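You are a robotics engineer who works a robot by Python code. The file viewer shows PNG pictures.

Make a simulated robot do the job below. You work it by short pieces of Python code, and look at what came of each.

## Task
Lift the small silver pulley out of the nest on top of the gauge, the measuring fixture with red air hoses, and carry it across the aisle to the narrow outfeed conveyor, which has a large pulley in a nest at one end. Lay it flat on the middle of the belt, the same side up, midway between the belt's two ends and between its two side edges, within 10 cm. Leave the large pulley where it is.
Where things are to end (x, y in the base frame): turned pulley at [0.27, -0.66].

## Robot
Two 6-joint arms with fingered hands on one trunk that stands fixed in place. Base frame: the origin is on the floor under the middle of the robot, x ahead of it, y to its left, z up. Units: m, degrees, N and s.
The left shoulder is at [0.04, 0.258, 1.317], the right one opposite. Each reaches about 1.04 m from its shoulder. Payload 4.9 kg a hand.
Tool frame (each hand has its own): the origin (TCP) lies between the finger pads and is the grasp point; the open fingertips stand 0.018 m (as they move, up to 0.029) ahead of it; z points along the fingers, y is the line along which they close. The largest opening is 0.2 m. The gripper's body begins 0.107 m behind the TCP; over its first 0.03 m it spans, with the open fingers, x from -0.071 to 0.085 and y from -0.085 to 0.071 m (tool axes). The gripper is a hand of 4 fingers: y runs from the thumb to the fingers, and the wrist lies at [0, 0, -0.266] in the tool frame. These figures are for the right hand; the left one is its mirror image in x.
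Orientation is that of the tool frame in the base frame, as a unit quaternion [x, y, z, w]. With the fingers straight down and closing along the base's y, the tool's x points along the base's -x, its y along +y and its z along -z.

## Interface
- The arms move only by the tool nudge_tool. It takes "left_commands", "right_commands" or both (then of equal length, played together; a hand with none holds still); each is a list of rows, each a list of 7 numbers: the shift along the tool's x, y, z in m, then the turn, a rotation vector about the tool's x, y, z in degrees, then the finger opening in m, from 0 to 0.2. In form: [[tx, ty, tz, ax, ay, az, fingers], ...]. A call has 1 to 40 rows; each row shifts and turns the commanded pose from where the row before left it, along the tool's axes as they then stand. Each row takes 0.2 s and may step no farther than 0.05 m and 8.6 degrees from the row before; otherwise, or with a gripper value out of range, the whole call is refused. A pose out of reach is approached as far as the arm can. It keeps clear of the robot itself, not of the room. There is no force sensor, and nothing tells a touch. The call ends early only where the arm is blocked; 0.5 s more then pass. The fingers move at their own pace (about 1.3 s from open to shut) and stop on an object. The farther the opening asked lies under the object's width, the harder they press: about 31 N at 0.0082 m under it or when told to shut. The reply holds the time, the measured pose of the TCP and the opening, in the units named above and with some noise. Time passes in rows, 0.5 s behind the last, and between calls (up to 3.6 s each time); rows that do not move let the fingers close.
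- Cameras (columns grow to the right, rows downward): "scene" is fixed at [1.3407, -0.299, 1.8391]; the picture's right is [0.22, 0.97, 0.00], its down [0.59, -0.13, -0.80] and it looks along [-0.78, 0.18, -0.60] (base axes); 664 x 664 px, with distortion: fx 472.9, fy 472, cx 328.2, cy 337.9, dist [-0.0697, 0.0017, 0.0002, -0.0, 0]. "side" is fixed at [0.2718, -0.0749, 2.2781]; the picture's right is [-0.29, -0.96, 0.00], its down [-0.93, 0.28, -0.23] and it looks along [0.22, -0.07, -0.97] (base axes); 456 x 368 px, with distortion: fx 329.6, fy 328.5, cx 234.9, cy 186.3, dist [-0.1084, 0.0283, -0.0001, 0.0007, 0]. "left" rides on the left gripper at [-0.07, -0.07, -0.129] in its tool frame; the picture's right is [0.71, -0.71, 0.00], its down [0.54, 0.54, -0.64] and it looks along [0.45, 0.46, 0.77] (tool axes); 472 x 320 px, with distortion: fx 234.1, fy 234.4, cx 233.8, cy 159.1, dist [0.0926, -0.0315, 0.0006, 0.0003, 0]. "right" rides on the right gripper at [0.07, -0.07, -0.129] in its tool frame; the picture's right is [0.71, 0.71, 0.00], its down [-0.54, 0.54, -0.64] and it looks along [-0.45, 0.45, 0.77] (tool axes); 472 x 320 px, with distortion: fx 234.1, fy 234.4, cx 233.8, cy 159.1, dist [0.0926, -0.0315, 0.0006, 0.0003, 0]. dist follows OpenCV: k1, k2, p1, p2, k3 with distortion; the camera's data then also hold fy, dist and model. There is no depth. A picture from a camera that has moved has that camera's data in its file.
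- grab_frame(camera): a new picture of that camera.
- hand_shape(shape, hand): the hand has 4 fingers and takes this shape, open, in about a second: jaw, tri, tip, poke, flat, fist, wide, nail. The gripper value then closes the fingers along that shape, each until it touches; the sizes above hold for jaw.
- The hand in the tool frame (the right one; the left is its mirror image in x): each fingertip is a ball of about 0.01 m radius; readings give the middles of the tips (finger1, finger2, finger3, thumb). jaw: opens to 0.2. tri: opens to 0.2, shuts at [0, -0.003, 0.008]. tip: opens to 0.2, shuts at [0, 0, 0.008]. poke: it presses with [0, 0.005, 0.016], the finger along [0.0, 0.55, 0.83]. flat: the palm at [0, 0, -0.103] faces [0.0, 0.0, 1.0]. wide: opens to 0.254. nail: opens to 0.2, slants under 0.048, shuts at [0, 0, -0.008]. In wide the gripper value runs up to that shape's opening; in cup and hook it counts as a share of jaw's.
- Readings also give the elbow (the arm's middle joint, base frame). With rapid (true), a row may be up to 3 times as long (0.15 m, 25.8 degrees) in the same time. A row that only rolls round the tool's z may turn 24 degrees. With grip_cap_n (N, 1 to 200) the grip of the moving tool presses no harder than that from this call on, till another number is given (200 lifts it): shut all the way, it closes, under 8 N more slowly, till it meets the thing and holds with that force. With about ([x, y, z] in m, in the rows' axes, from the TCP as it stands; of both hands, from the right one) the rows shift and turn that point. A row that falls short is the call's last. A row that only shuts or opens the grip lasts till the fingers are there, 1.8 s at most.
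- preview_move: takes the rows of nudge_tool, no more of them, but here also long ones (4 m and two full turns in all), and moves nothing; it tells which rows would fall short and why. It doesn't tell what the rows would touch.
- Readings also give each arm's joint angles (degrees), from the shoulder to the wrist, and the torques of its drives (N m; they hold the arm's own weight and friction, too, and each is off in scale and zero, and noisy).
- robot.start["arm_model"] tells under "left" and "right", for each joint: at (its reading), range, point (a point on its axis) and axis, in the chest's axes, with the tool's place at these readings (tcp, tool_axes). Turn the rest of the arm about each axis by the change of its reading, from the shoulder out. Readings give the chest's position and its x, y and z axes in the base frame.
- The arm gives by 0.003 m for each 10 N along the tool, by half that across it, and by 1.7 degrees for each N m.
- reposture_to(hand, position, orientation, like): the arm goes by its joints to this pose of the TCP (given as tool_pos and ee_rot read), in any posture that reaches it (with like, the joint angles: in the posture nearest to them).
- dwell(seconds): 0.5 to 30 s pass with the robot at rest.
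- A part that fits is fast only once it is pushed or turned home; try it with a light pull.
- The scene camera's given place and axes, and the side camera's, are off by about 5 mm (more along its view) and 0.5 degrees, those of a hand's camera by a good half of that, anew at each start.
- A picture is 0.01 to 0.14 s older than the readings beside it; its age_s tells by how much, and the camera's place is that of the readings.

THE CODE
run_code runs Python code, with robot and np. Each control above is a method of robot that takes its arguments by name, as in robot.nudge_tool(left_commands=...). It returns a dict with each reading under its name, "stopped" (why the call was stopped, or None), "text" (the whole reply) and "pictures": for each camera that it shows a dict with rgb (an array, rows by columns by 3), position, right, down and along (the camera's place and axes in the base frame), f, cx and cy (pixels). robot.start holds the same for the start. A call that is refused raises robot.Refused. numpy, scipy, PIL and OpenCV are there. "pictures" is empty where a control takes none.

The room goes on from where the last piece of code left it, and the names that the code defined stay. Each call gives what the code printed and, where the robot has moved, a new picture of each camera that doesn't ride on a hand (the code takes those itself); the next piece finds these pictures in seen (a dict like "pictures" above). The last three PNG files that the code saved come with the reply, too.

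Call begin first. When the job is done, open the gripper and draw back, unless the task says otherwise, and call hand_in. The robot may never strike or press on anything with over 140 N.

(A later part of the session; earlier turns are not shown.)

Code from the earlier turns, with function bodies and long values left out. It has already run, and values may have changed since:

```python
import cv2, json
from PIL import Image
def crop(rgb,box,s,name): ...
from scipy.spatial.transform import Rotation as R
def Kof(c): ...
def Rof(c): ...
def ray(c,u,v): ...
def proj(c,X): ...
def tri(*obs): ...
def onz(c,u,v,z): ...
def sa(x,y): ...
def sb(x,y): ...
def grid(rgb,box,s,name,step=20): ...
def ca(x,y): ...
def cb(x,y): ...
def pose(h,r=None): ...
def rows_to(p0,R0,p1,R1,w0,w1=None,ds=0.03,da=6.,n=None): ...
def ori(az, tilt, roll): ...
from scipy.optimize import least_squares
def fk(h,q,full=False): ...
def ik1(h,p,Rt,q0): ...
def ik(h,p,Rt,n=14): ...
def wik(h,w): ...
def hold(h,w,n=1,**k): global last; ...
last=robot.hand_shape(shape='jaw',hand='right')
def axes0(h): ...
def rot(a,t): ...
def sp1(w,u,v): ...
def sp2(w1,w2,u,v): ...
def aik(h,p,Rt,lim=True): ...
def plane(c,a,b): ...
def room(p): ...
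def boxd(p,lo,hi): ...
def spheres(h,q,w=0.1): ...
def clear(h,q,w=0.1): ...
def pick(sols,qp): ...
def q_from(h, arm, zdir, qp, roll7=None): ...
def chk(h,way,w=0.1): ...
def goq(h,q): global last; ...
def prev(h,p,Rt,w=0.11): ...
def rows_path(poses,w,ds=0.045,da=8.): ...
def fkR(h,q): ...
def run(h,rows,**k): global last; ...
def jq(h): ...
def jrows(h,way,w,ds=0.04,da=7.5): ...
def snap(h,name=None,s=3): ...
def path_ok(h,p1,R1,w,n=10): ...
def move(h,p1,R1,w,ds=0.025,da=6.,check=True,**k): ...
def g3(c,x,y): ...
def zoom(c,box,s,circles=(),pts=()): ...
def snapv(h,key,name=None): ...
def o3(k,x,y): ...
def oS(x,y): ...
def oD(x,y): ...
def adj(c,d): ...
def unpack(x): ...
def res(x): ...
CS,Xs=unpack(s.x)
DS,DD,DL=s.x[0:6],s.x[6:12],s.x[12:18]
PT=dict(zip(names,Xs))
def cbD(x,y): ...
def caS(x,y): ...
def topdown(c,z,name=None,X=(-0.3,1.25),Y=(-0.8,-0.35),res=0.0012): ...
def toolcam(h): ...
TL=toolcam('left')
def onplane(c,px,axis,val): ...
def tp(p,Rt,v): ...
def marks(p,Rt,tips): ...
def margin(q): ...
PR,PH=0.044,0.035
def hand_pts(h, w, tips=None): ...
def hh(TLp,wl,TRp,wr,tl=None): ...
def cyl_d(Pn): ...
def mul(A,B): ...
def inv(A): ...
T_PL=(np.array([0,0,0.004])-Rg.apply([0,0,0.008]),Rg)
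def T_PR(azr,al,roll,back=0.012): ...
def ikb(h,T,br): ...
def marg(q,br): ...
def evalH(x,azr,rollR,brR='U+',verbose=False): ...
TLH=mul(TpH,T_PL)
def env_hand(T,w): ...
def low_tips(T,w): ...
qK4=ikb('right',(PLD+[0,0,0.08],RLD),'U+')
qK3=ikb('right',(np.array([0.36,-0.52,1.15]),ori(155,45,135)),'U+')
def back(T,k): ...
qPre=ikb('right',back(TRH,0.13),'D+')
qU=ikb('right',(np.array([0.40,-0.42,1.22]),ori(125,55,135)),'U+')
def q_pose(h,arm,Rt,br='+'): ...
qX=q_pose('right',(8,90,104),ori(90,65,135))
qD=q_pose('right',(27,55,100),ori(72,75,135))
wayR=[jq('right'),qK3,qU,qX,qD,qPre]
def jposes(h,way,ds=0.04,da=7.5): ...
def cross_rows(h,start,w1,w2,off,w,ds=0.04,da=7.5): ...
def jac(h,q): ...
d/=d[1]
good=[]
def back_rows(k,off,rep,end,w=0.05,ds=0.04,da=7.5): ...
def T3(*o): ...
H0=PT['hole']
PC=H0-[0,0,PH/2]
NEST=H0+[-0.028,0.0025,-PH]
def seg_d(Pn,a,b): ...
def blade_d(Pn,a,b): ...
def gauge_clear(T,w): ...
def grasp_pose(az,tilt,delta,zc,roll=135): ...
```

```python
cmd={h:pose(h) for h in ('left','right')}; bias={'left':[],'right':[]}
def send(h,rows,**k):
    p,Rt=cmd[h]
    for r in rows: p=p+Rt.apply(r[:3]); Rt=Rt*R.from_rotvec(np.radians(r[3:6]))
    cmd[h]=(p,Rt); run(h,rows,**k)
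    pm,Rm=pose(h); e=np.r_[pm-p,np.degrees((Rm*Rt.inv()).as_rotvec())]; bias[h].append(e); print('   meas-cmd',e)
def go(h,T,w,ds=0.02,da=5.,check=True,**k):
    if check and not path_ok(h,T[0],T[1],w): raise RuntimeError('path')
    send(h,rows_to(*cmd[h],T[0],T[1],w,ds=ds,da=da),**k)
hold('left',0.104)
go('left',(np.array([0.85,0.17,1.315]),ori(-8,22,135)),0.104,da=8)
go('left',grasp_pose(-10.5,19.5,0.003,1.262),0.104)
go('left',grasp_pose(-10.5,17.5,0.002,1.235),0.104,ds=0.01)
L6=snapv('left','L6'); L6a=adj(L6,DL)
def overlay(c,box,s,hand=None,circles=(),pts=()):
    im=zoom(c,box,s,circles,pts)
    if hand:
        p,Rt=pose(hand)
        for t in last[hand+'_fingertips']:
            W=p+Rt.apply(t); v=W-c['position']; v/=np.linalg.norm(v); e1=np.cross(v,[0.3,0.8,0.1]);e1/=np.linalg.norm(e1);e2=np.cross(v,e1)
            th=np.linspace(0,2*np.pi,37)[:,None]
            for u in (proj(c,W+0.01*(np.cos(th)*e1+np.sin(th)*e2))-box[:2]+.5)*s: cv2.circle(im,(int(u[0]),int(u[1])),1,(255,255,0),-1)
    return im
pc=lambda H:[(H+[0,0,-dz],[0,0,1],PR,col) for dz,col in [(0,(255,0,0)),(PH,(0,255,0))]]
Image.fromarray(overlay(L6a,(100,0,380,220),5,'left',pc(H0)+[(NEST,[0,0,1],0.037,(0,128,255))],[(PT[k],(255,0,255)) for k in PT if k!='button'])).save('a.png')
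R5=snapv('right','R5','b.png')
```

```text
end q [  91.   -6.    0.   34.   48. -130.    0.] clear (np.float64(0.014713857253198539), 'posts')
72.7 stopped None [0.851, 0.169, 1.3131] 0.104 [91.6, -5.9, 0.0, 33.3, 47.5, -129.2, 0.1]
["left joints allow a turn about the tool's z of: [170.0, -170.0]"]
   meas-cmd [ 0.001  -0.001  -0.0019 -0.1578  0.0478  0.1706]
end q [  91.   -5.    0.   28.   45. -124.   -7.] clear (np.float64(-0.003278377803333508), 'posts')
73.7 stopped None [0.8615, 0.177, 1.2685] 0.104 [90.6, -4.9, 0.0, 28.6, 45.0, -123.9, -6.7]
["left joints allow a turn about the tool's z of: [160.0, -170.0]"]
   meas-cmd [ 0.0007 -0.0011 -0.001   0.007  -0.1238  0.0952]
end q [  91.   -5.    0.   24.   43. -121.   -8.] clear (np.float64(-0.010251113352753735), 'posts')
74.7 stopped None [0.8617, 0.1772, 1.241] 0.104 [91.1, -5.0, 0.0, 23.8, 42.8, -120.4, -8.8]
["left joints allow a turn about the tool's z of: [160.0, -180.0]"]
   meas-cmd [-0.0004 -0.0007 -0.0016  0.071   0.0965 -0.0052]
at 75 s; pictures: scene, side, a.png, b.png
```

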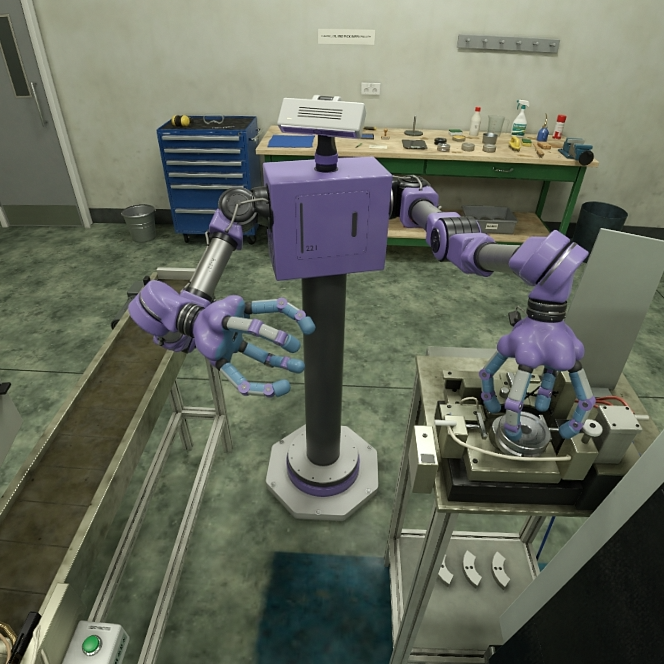

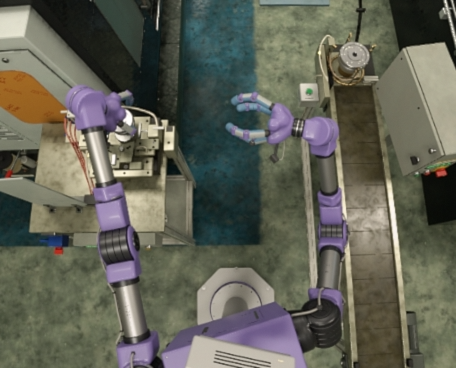

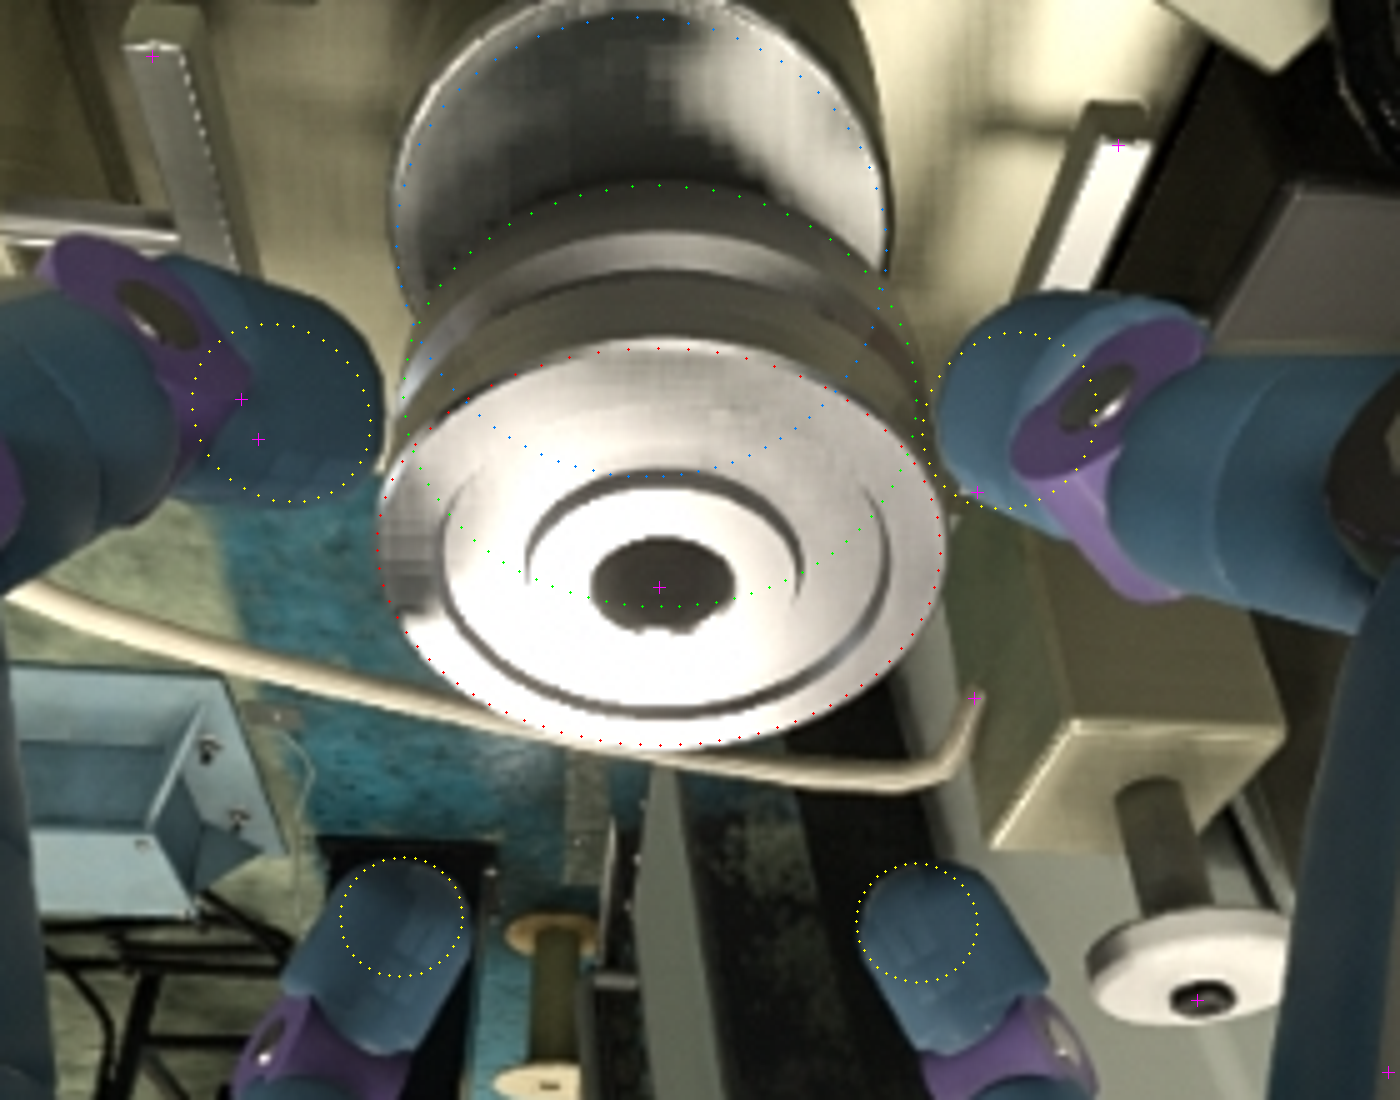

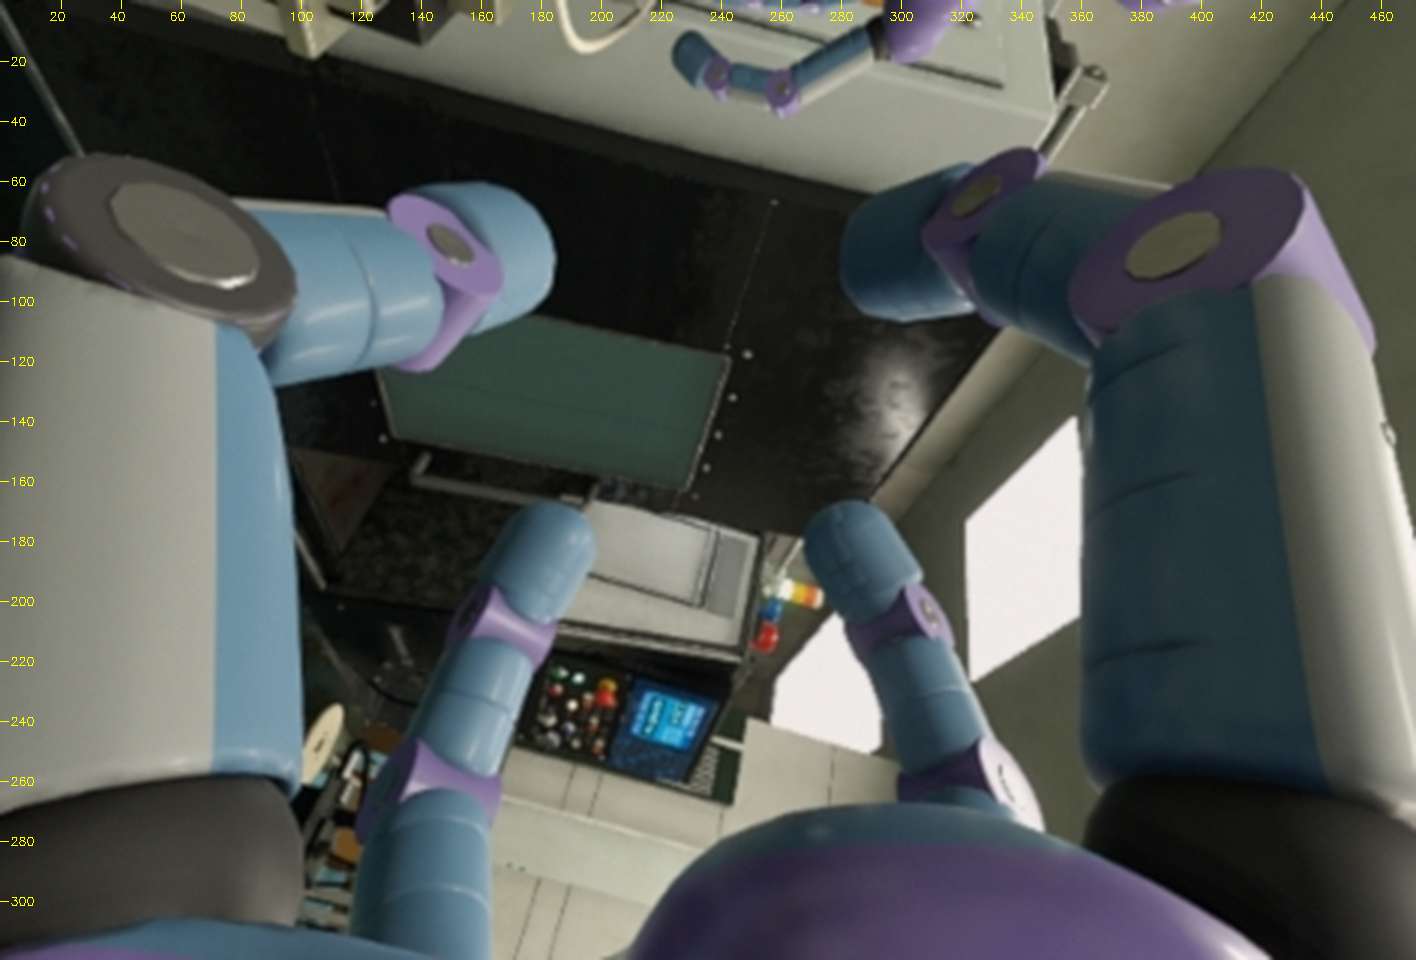

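```python
def rebase(h,n=3):
    e=np.mean(bias[h][-n:],0); p,Rt=cmd[h]; cmd[h]=(p+e[:3],R.from_rotvec(np.radians(e[3:]))*Rt); bias[h]=[b-e for b in bias[h]]
rebase('left')
def look_left(name='a.png',H=None):
    c=adj(snapv('left','tmp'),DL); H=H0 if H is None else H
    a=overlay(c,(100,10,380,220),4,'left',pc(H))
    s=adj(robot.grab_frame(camera='scene')['pictures']['scene'],DS); u=proj(s,pose('left')[0])[0].astype(int)
    b=zoom(s,(u[0]-70,u[1]-45,u[0]+70,u[1]+45),8)
    Image.fromarray(np.vstack([a,b])).save(name); return c,s
go('left',grasp_pose(-10.5,16.3,0.002,1.212),0.104,ds=0.006,check=False)
go('left',grasp_pose(-10.5,15.5,0.002,1.203),0.104,ds=0.004,check=False)
print(gauge_clear(pose('left'),0.104))
c7,s7=look_left()
```

```text
75.9 stopped None [0.864, 0.18, 1.2222] 0.104 [90.3, -5.0, 0.0, 22.6, 41.6, -118.7, -9.9]
["left joints allow a turn about the tool's z of: [160.0, -180.0]"]
   meas-cmd [ 0.0018  0.0021  0.0025  0.0433 -0.1685  0.0735]
76.7 stopped None [0.8634, 0.1789, 1.2122] 0.104 [91.0, -5.0, 0.0, 19.9, 40.8, -117.3, -10.7]
["left joints allow a turn about the tool's z of: [160.0, -190.0]"]
   meas-cmd [ 0.0011  0.001   0.0015 -0.0188 -0.0742  0.1384]
{'pulley': 0.0063, 'nest': 0.011, 'blR': 0.0077, 'blL': 0.0041, 'knob': 0.0014, 'kblock': -0.0004, 'post1': 0.0128}
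at 77 s; pictures: scene, side, a.png
```

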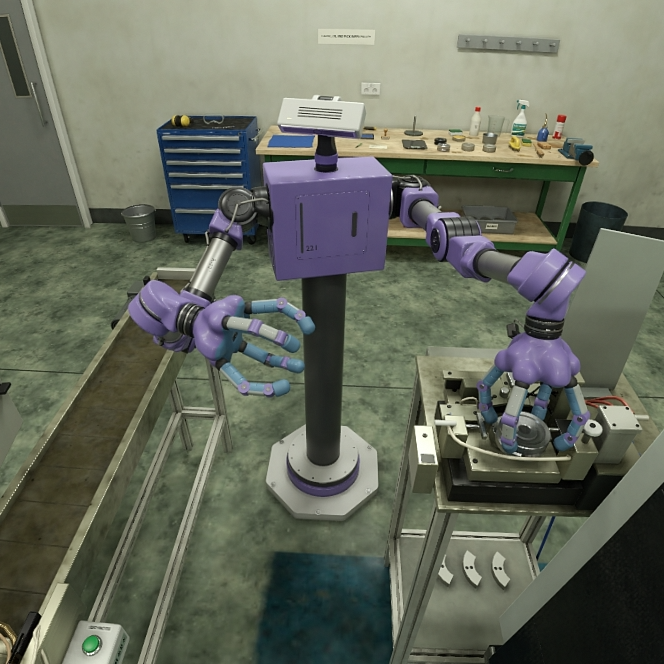

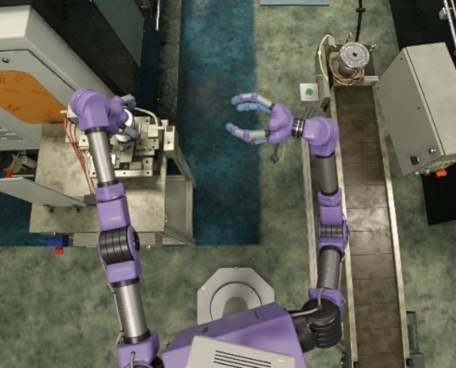

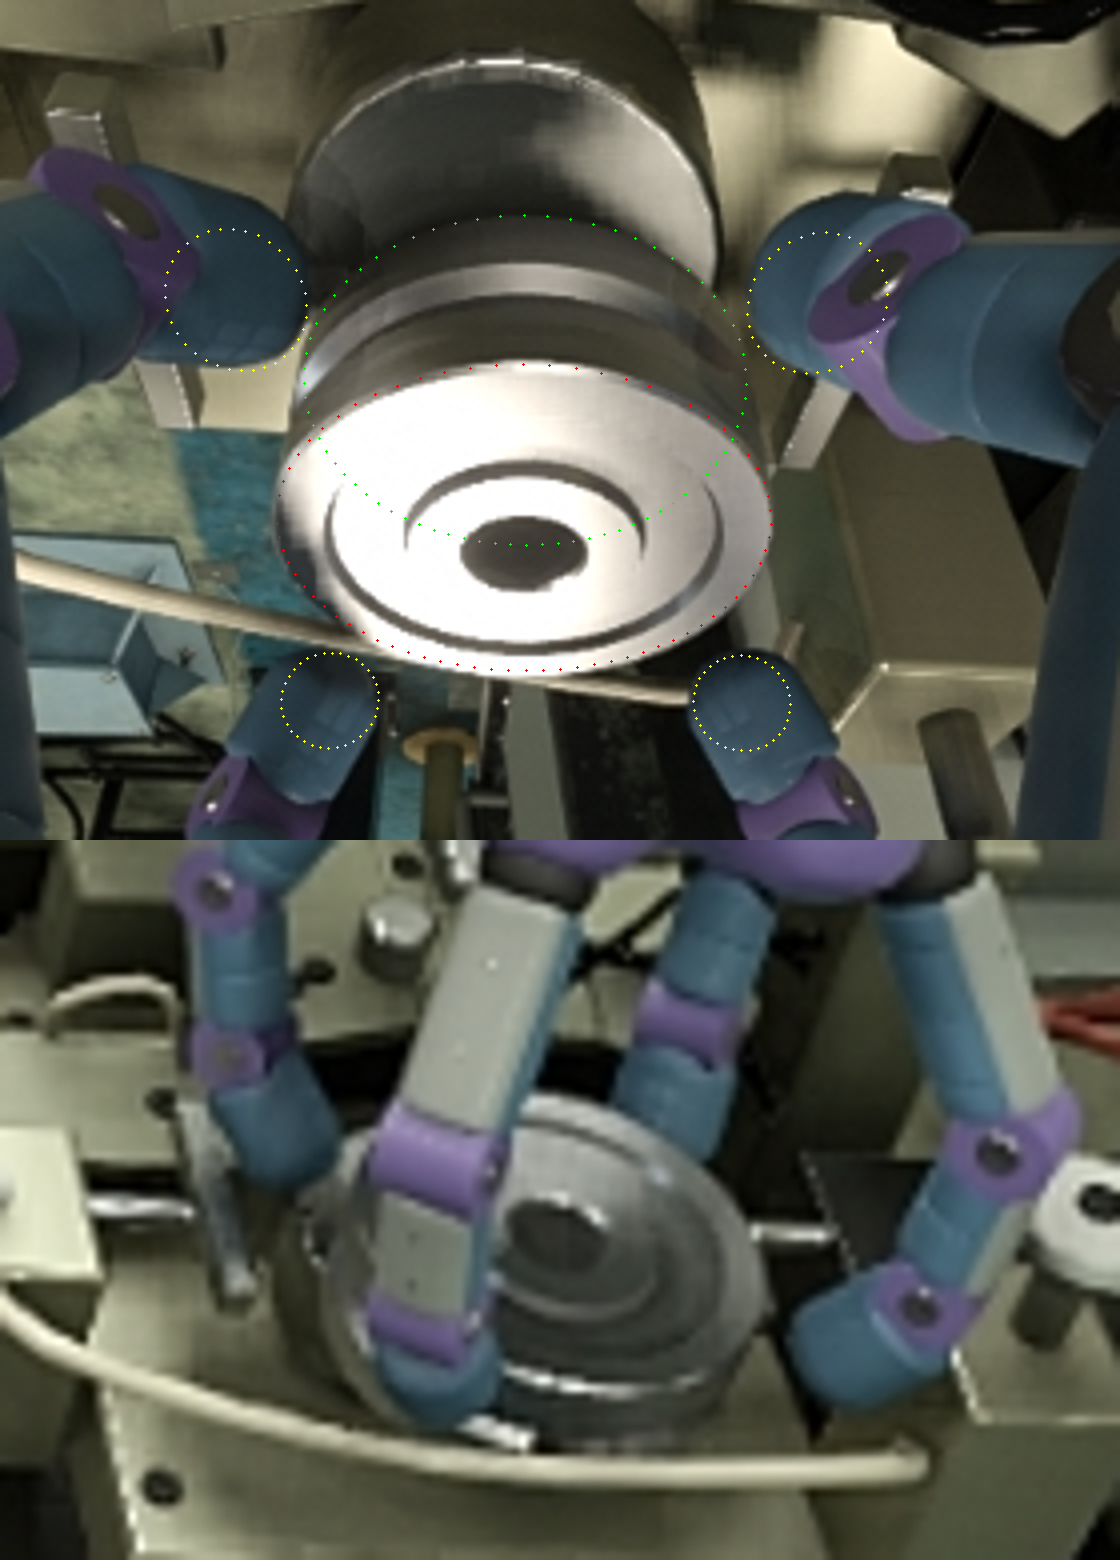

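```python
rebase('left',1)
T=grasp_pose(-10.5,14.8,0.0035,1.1955); print(T[0])
go('left',T,0.104,ds=0.003,check=False)
def tipsW(h):
    p,Rt=pose(h); return p+Rt.apply(np.array(last[h+'_fingertips']))
print(gauge_clear(pose('left'),0.104)); print(tipsW('left')-PC)
c7,s7=look_left()
```

```text
[0.8609 0.1781 1.2032]
77.8 stopped None [0.8599, 0.1801, 1.2033] 0.104 [89.0, -5.1, 0.0, 22.7, 41.5, -119.0, -9.6]
["left joints allow a turn about the tool's z of: [160.0, -190.0]"]
   meas-cmd [-0.001   0.002   0.0001  0.0041 -0.4784  0.1508]
{'pulley': 0.0018, 'nest': 0.0032, 'blR': 0.0036, 'blL': -0.0007, 'knob': -0.0004, 'kblock': -0.0038, 'post1': 0.0127}
[[-0.0543 -0.0331 -0.0049]
 [ 0.0287 -0.0469  0.0175]
 [ 0.0453  0.0388  0.0179]
 [-0.0379  0.0527 -0.005 ]]
at 78 s; pictures: scene, side, a.png
```

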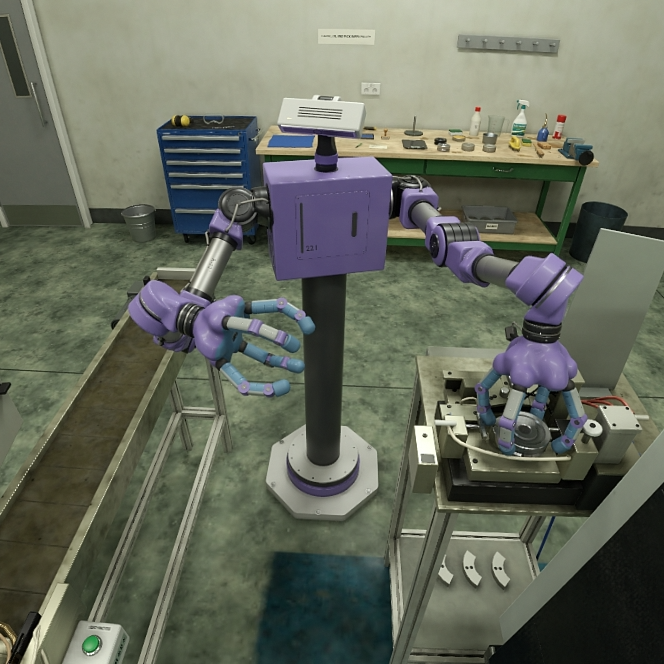

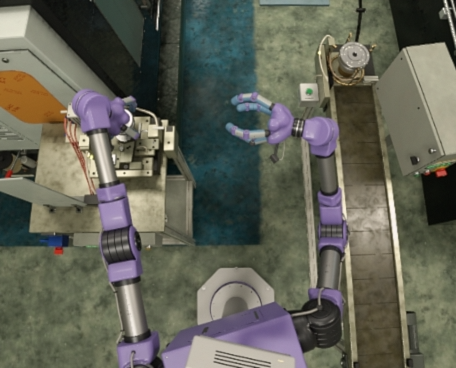

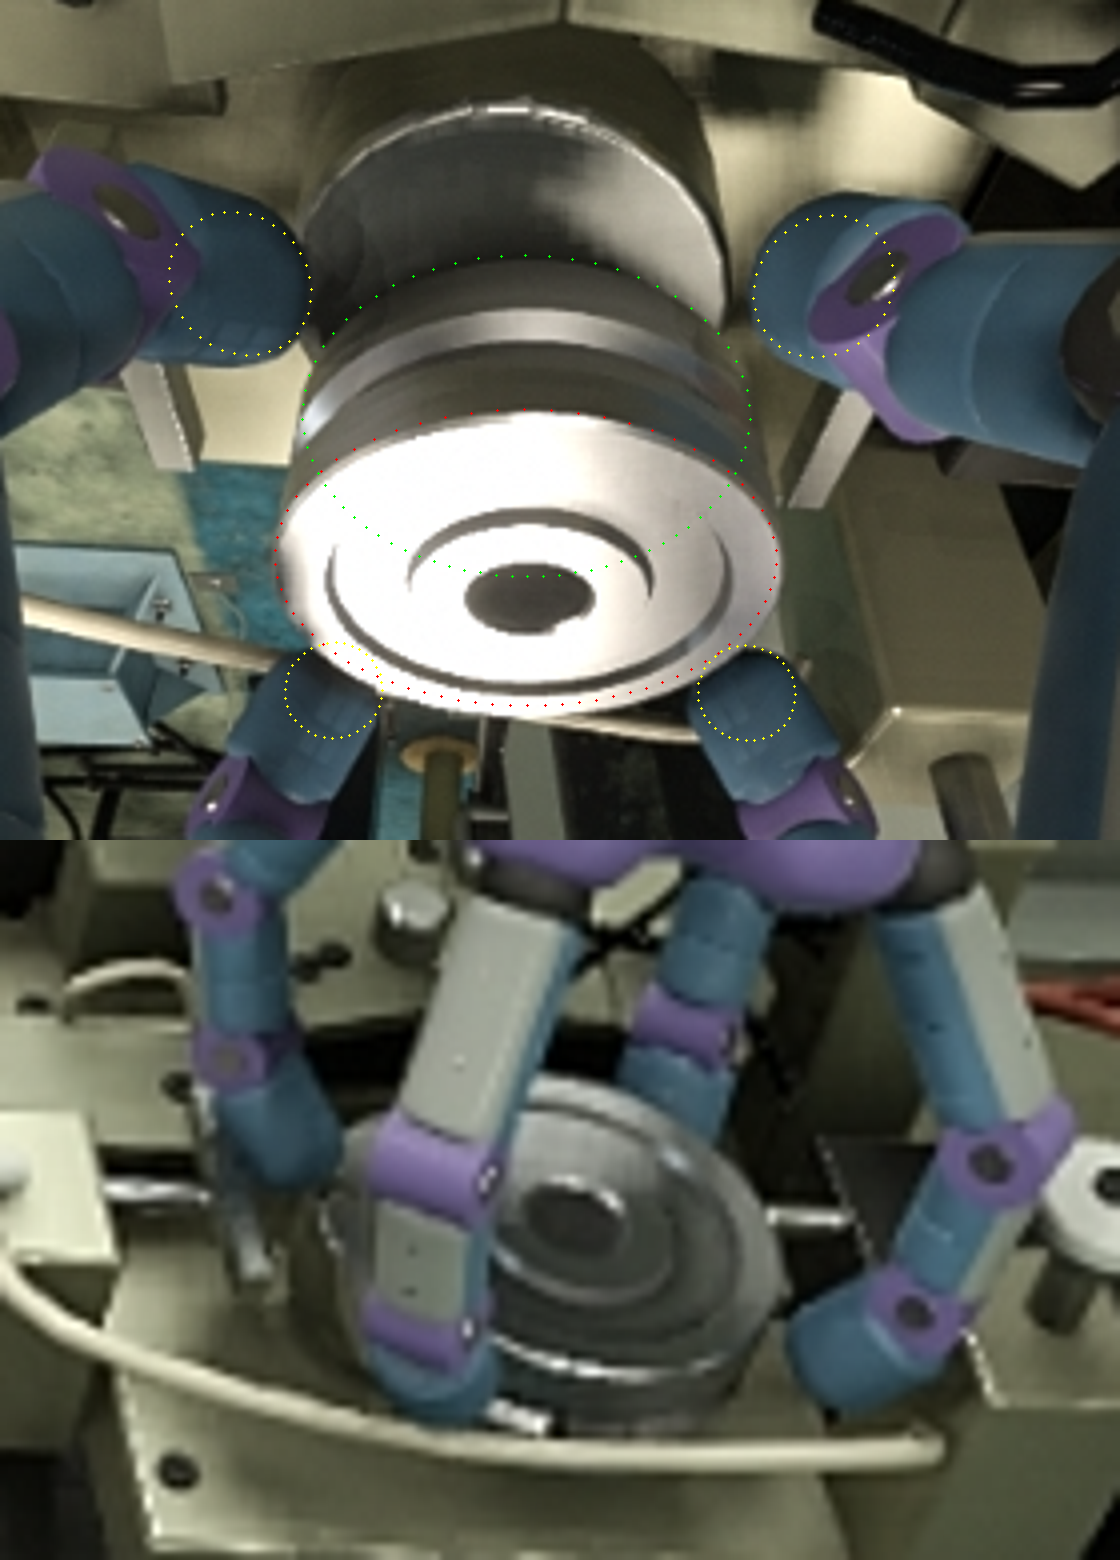

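```python
T=grasp_pose(-10.0,14.5,0.0035,1.1927); T=(T[0]+[0,-0.0005,0],T[1])
go('left',T,0.099,ds=0.002,check=False)
print(tipsW('left')-PC, last['left_joint torques'])
tq0=np.array(last['left_joint torques'])
hold('left',0.0,grip_cap_n=10); hold('left',0.0,3)
print(last['left_width'],last['left_fingertips']); print(pose('left')[0]); print(tipsW('left')-PC, last['left_joint torques'])
c7,s7=look_left()
```

```text
78.7 stopped None [0.8602, 0.1782, 1.1992] 0.0992 [89.9, -5.2, 0.0, 20.5, 40.8, -117.9, -9.6]
["left joints allow a turn about the tool's z of: [160.0, -180.0]"]
   meas-cmd [-0.0008  0.0006 -0.0012  0.0562 -0.1021  0.0894]
[[-0.0508 -0.0335 -0.0088]
 [ 0.0289 -0.0472  0.0122]
 [ 0.043   0.0345  0.0127]
 [-0.0372  0.0488 -0.0086]] [54.57, -0.44, 0.24, 10.42, -0.18, 0.12, -0.17]
0.0887 [[-0.0557, 0.0007, 0.0074], [-0.0022, 0.0542, 0.0075], [0.0532, -0.001, 0.0085], [-0.0002, -0.0514, 0.0086]]
[0.8603 0.1762 1.1989]
[[-0.0482 -0.034  -0.0076]
 [ 0.024  -0.0466  0.0111]
 [ 0.0378  0.0303  0.0104]
 [-0.0325  0.0405 -0.008 ]] [54.08, 2.08, 0.17, 11.12, -0.77, 0.01, -0.12]
at 81 s; pictures: scene, side, a.png
```

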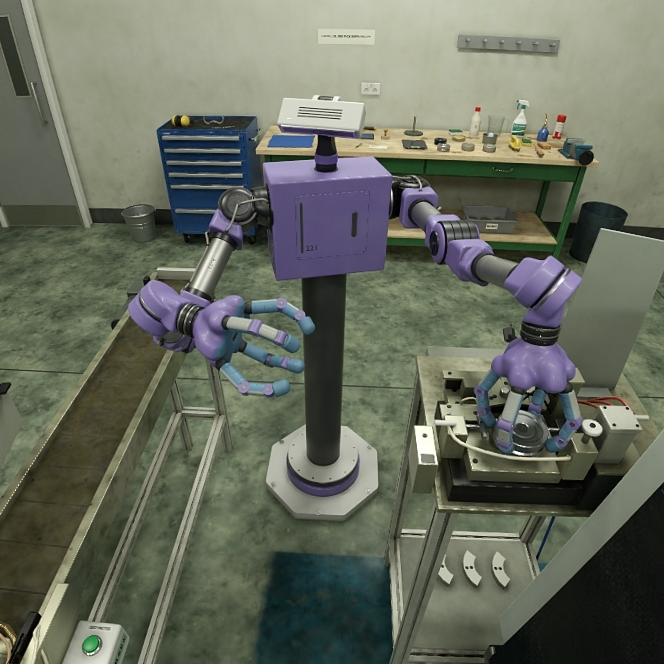

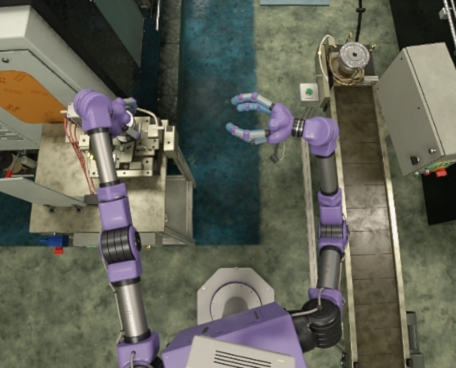

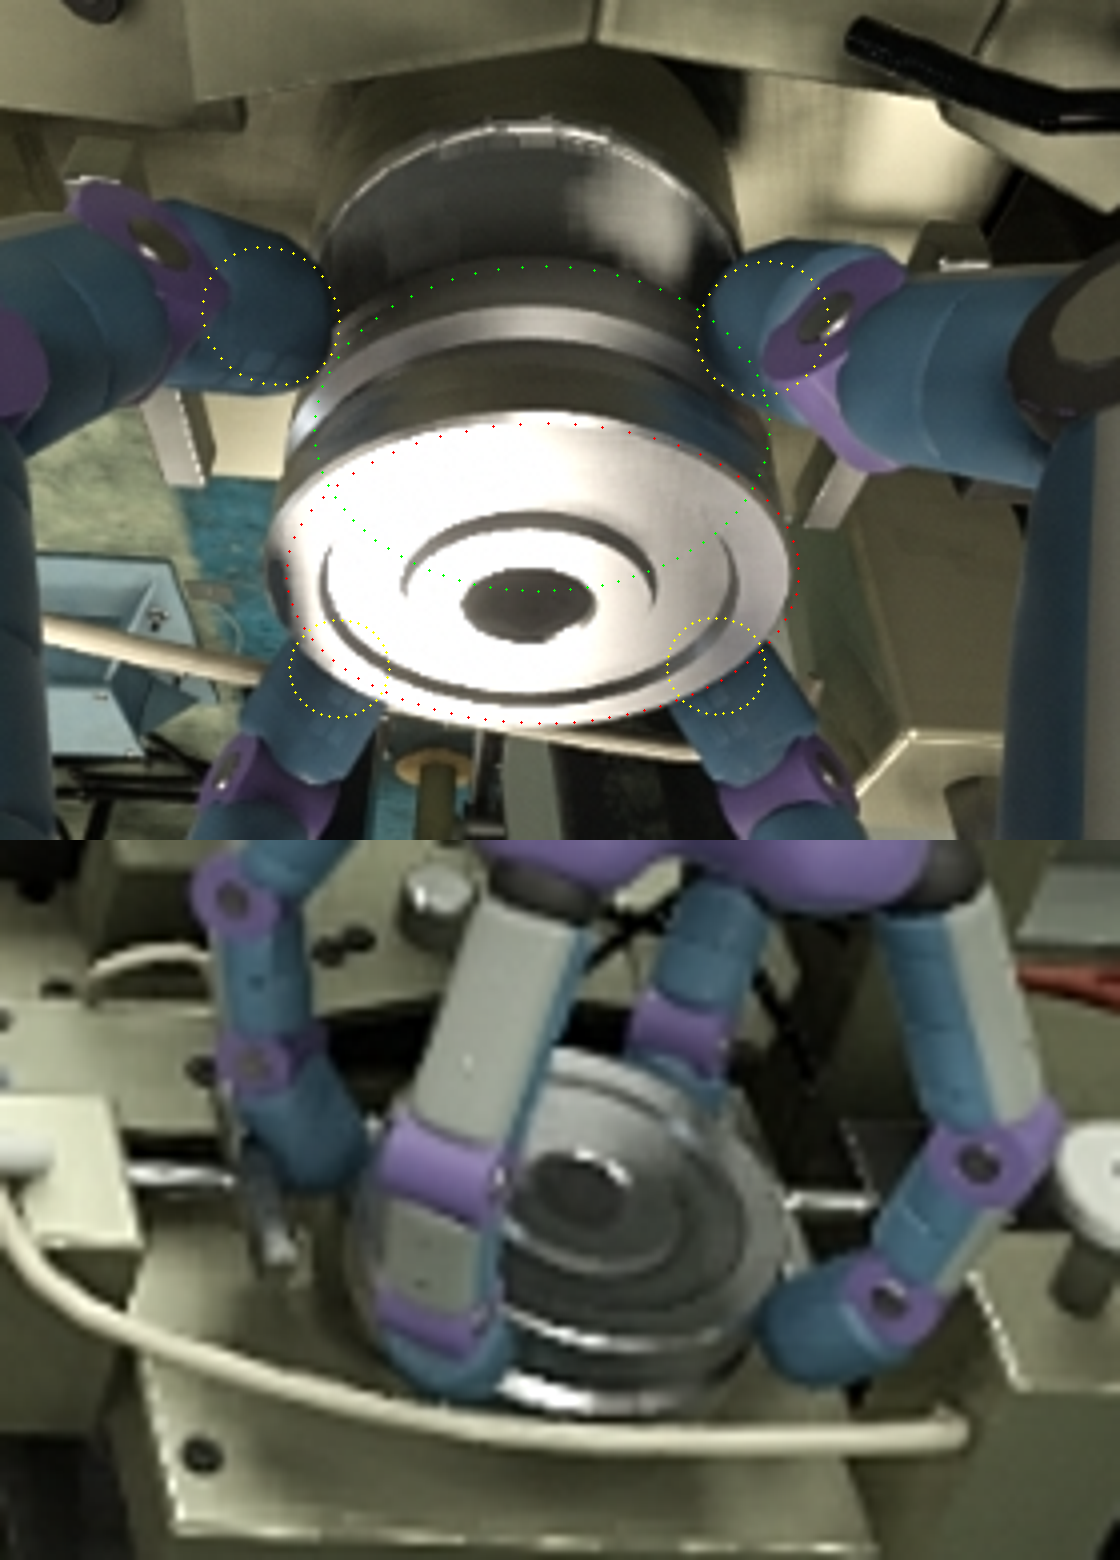

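```python
hold('left',0.0,4,grip_cap_n=20)
print(last['left_width'],last['left_fingertips'])
p,Rt=cmd['left']
go('left',(p+[-0.003,0,0.008],Rt),0.0,ds=0.002,check=False)
hold('left',0.0,4,grip_cap_n=200)
print(last['left_width'],last['left_fingertips'],last['left_joint torques'])
c8,s8=look_left(H=H0+[-0.006,0,0.008])
```

```text
0.088 [[-0.0551, 0.0007, 0.0073], [-0.0015, 0.0525, 0.0082], [0.0512, -0.0013, 0.007], [-0.0002, -0.0514, 0.0086]]
83.6 stopped None [0.8582, 0.1786, 1.2069] 0.0872 [89.6, -5.2, 0.0, 22.0, 41.9, -119.9, -8.4]
["left joints allow a turn about the tool's z of: [160.0, -180.0]"]
   meas-cmd [ 0.0002  0.001  -0.0015  0.0092  0.0129  0.1911]
0.0871 [[-0.0514, -0.0043, 0.0058], [0.0005, 0.0519, 0.0077], [0.052, -0.0021, 0.0071], [-0.0002, -0.0514, 0.0086]] [59.87, -0.25, 0.43, 12.32, -0.04, 0.41, -0.23]
at 85 s; pictures: scene, side, a.png
```

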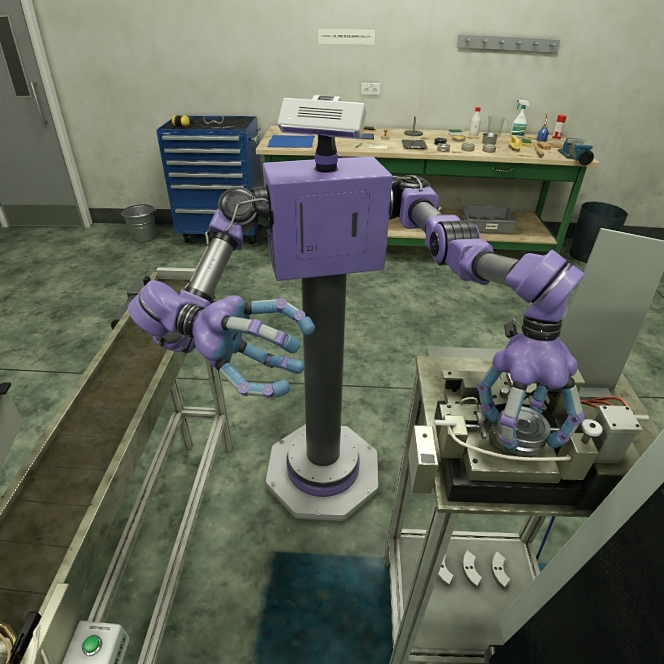

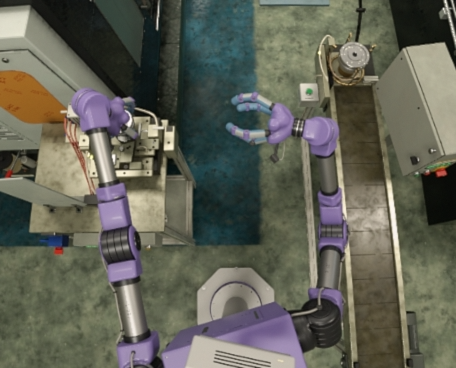

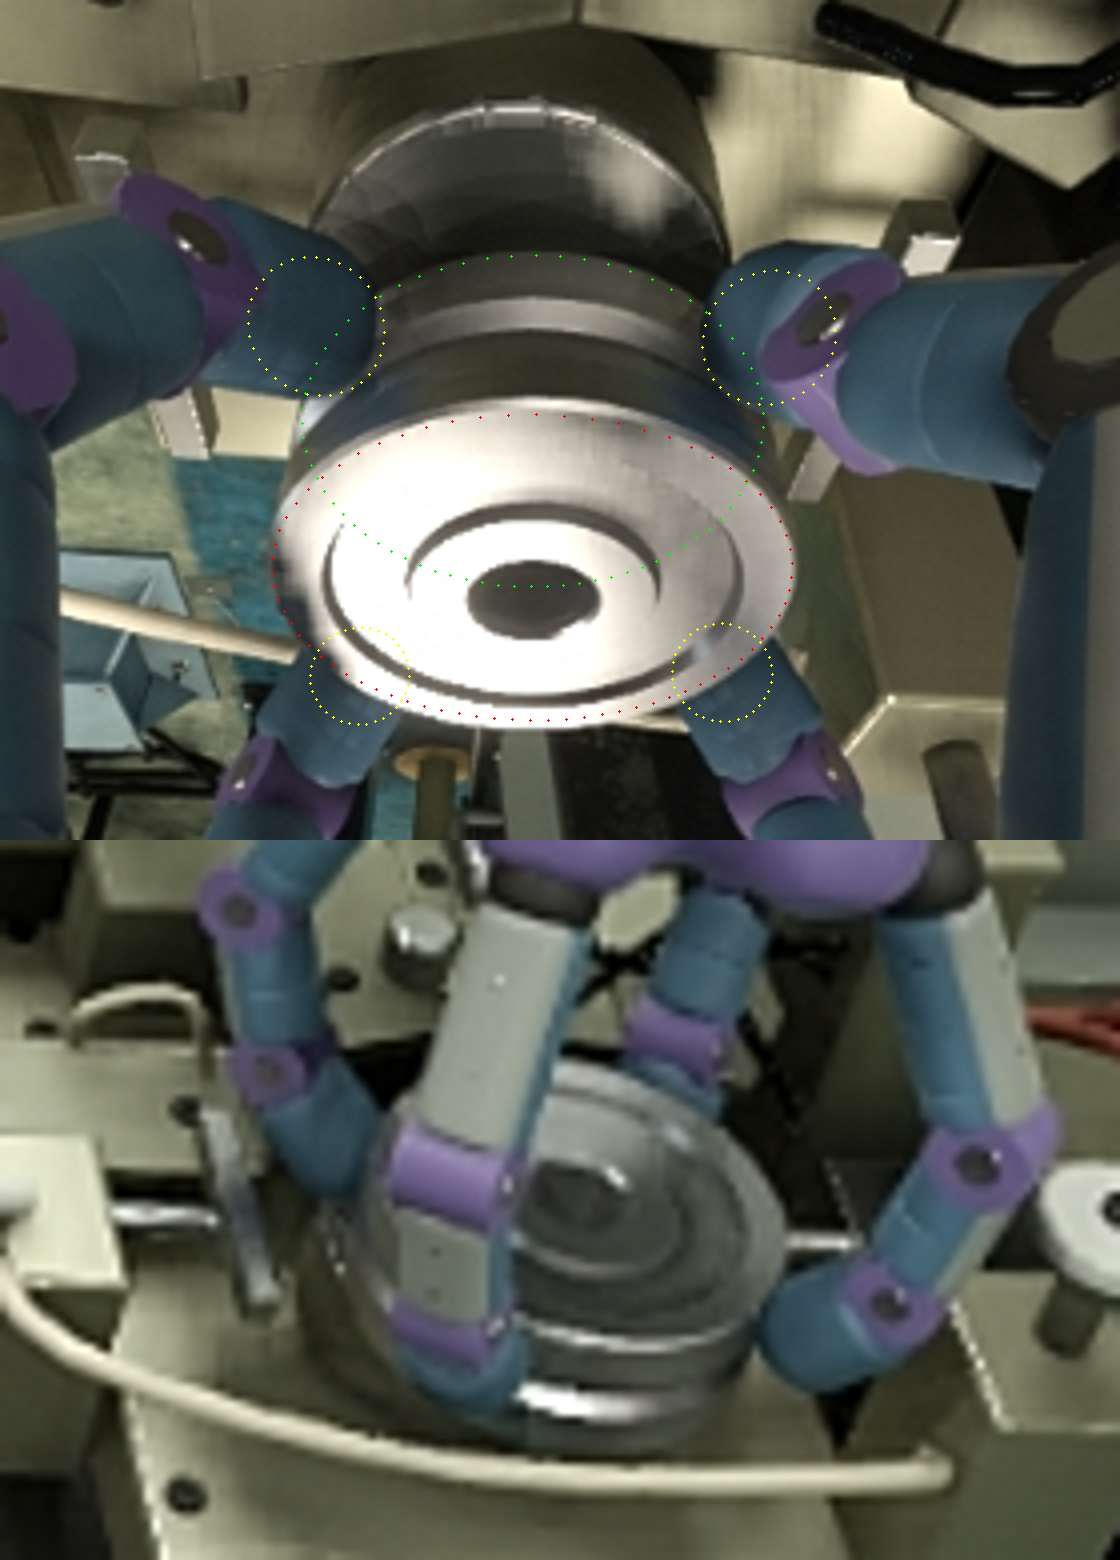

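```python
from scipy.ndimage import map_coordinates,gaussian_filter
TL0=dict(TL); TL0['position']=np.array([-0.07,-0.07,-0.129]); TLa=adj(TL0,DL)
def circ(T,r,z,th): return T[0]+T[1].apply(np.c_[r*np.cos(th),r*np.sin(th),np.full(len(th),z)])
def pert(T,x): return (T[0]+x[:3],T[1]*R.from_rotvec([x[3],x[4],0]))
def fit_rim(c,T,r=PR,z=PH/2,rng_=(5,3,2,1.5),mask=None):
    g=gaussian_filter(c['rgb'].astype(float).mean(2),0.6); th=np.linspace(0,2*np.pi,90,endpoint=False)
    for W in rng_:
        uv=proj(c,circ(T,r,z,th)); tg=np.roll(uv,-1,0)-np.roll(uv,1,0); n=np.c_[tg[:,1],-tg[:,0]]; n/=np.linalg.norm(n,axis=1)[:,None]
        n*=np.sign(((uv-uv.mean(0))*n).sum(1))[:,None]
        ss=np.arange(-W,W+.01,0.1); Pp=uv[:,None]+ss[None,:,None]*n[:,None]
        f=lambda Q:map_coordinates(g,[Q[...,1],Q[...,0]],order=3,mode='nearest')
        G=f(Pp-0.5*n[:,None])-f(Pp+0.5*n[:,None]); k=G.argmax(1); ok=(G.max(1)>12)&(k>0)&(k<len(ss)-1)
        E=Pp[np.arange(len(th)),k]
        s=least_squares(lambda x:((proj(c,circ(pert(T,x),r,z,th))-E)*n).sum(1)[ok],np.zeros(5),loss='cauchy',f_scale=0.4,x_scale=[.001]*3+[.02]*2)
        T=pert(T,s.x)
    return T,ok.sum(),np.median(np.abs(s.fun))
def incam(Tc,c): o=dict(Tc); o['rgb']=c['rgb']; return o
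def pcs(T): return [(T[0]+T[1].apply([0,0,z]),T[1].apply([0,0,1]),r,col) for z,r,col in [(PH/2,PR,(255,0,0)),(-PH/2,PR,(0,255,0)),(PH/2,0.0105,(255,0,255))]]
# reference: resting pulley seen from the hover
Tref,n_,e_=fit_rim(L6a,(PC,R.identity())); print('rest',Tref[0]-PC,Tref[1].apply([0,0,1]),n_,e_)
T_LP=inv(T_PL); T_LP=(T_LP[0]+[0,0,-0.002],T_LP[1])
def fit_held(T):
    c=incam(TLa,robot.grab_frame(camera='left')['pictures']['left']); T,n_,e_=fit_rim(c,T)
    tp_=inv(T); tips=tp_[0]+tp_[1].apply(np.array(last['left_fingertips']))
    print('centre',T[0],'axis',T[1].apply([0,0,1]),'tilt %.1f'%np.degrees(np.arccos(-T[1].apply([0,0,1])[2])),n_,round(e_,2),'tip r',np.hypot(tips[:,0],tips[:,1]),'tip z',tips[:,2])
    return T,c
T_LP,c=fit_held(T_LP); T_LP,c=fit_held(T_LP)
last=robot.dwell(seconds=3)
T_LP,c=fit_held(T_LP)
Image.fromarray(zoom(c,(130,40,350,220),6,pcs(T_LP))).save('a.png')
```

```text
rest [-0.0004  0.0005  0.0012] [-0.0019  0.0087  1.    ] 65 0.08572905429463762
centre [-0.0003 -0.0005  0.0074] axis [ 0.1586  0.156  -0.9749] tilt 12.9 63 0.09 tip r [0.0508 0.0517 0.0516 0.0501] tip z [-0.0071  0.008   0.0083 -0.0091]
centre [-0.0002 -0.0004  0.0075] axis [ 0.1578  0.1554 -0.9752] tilt 12.8 63 0.1 tip r [0.0509 0.0517 0.0515 0.0502] tip z [-0.007   0.0081  0.0084 -0.009 ]
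centre [-0.0004 -0.0002  0.0071] axis [ 0.1607  0.1589 -0.9741] tilt 13.1 65 0.1 tip r [0.0501 0.0521 0.0527 0.0503] tip z [-0.0082  0.0077  0.0089 -0.0096]
at 88 s; pictures: scene, side, a.png
```

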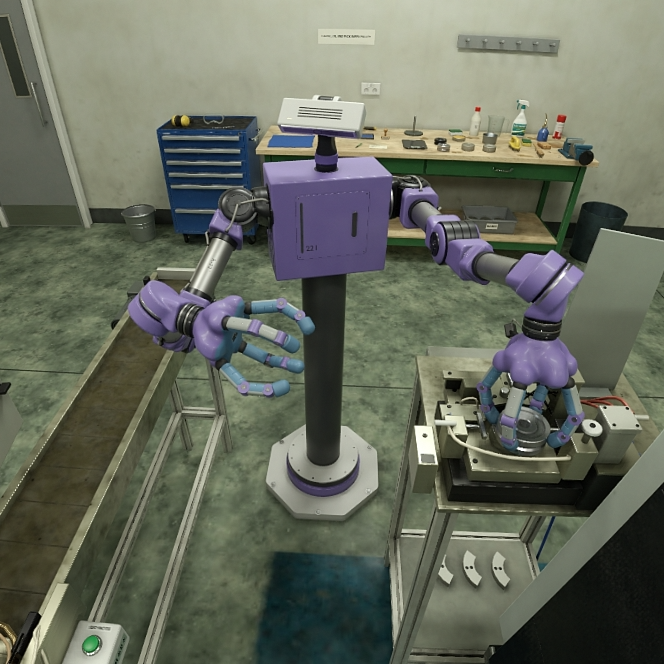

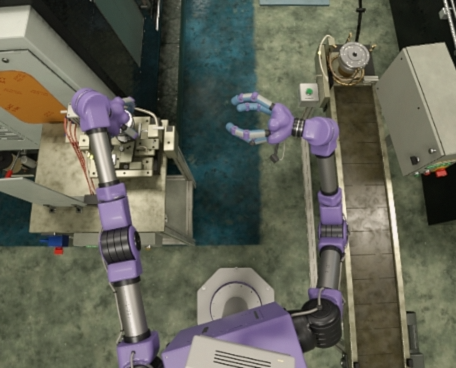

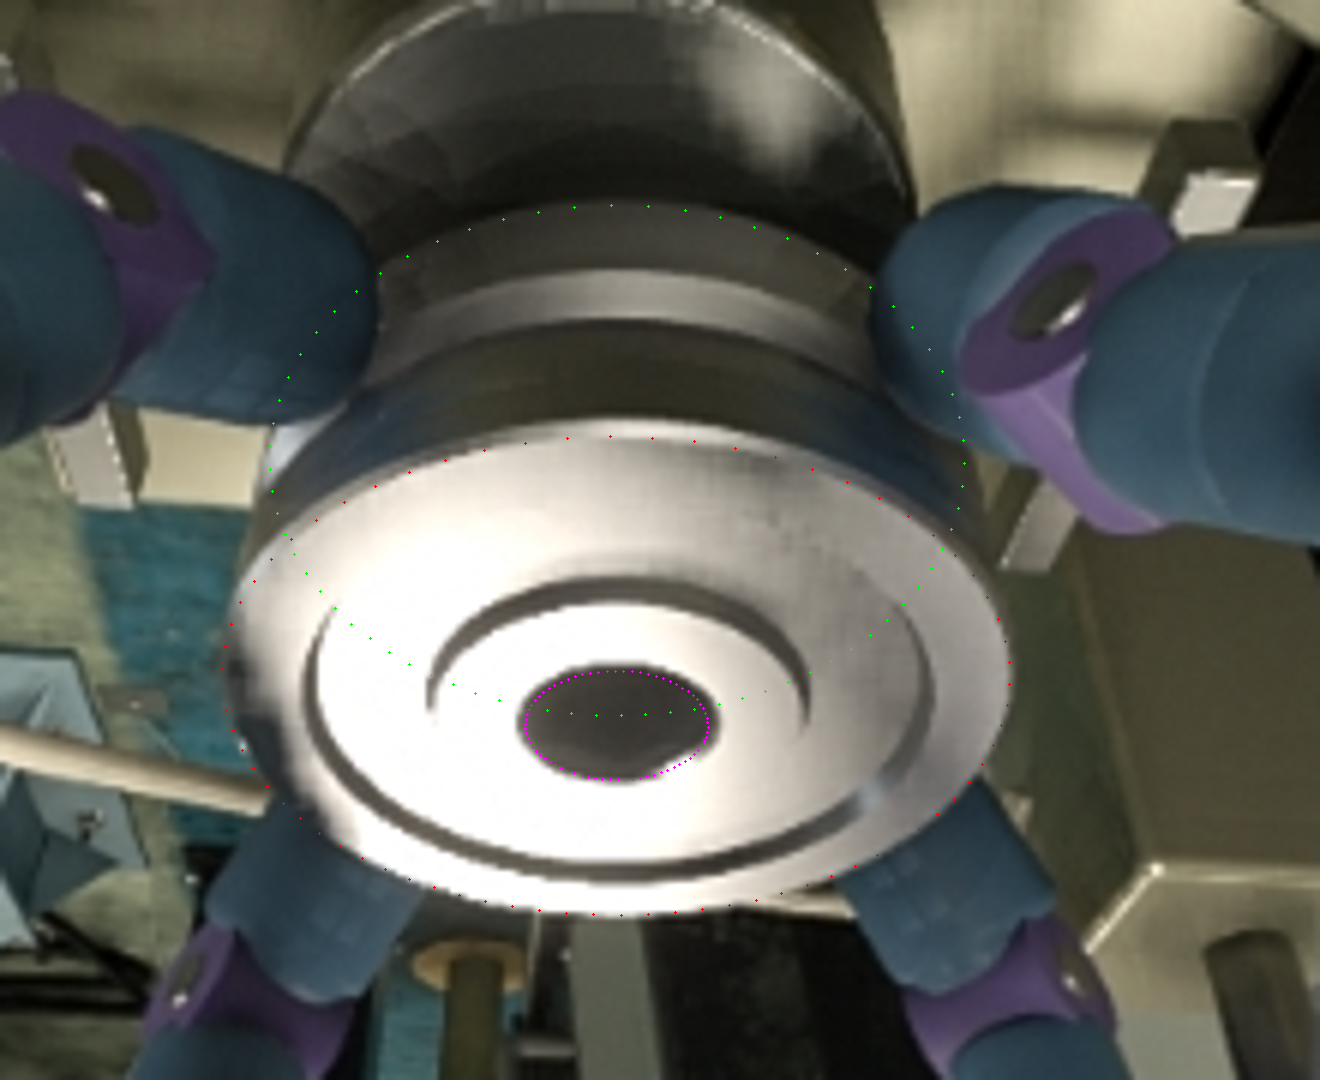

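```python
go('left',(np.array([0.850,0.176,1.245]),ori(-10,15.5,135)),0.0,ds=0.008,check=False)
go('left',(np.array([0.838,0.165,1.32]),ori(-10,21,135)),0.0,ds=0.012)
T_LP,c=fit_held(T_LP)
qLH=ikb('left',TLH,'D-'); qm=(jq('left')+qLH)/2; qm[0]+=2
way=[jq('left'),qm,qLH]; chk('left',way,0.088)
print([hh(p_,0.088,pose('right'),0.09)[0] for p_ in jposes('left',way)])
```

```text
89.4 stopped None [0.8503, 0.1758, 1.2443] 0.0874 [90.1, -5.5, 0.0, 26.8, 45.9, -126.3, -4.3]
["left joints allow a turn about the tool's z of: [160.0, -170.0]"]
   meas-cmd [ 0.0003 -0.0002 -0.0007 -0.0463 -0.1676  0.1127]
end q [  90.   -6.    0.   37.   52. -136.    3.] clear (np.float64(0.013570877731275553), 'posts')
91.3 stopped None [0.8375, 0.1644, 1.3191] 0.0873 [90.0, -6.3, 0.0, 37.8, 52.1, -135.7, 2.8]
["left joints allow a turn about the tool's z of: [170.0, -170.0]"]
   meas-cmd [-0.0005 -0.0006 -0.0009  0.058  -0.1327  0.0426]
centre [-0.0012  0.0003  0.0077] axis [ 0.1233  0.1525 -0.9806] tilt 11.3 87 0.19 tip r [0.0511 0.0524 0.0524 0.0507] tip z [-0.0057  0.0072  0.0065 -0.0066]
[  90.  -12.    0.   39.   61. -132.  -22.] [0.8191 0.0363 1.3319] wrist [0.7296 0.1127 1.5701] (np.float64(0.0380049536860725), 'posts')
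[  85.  -18.    0.   40.   70. -129.  -47.] [ 0.7779 -0.0849  1.3007] wrist [0.7257 0.0471 1.5253] (np.float64(0.06088212086512566), 'gauge')
[0.2715, 0.255, 0.2339, 0.2072, 0.1814, 0.155, 0.1298, 0.1063, 0.0834, 0.0592]
at 91 s; pictures: scene, side
```

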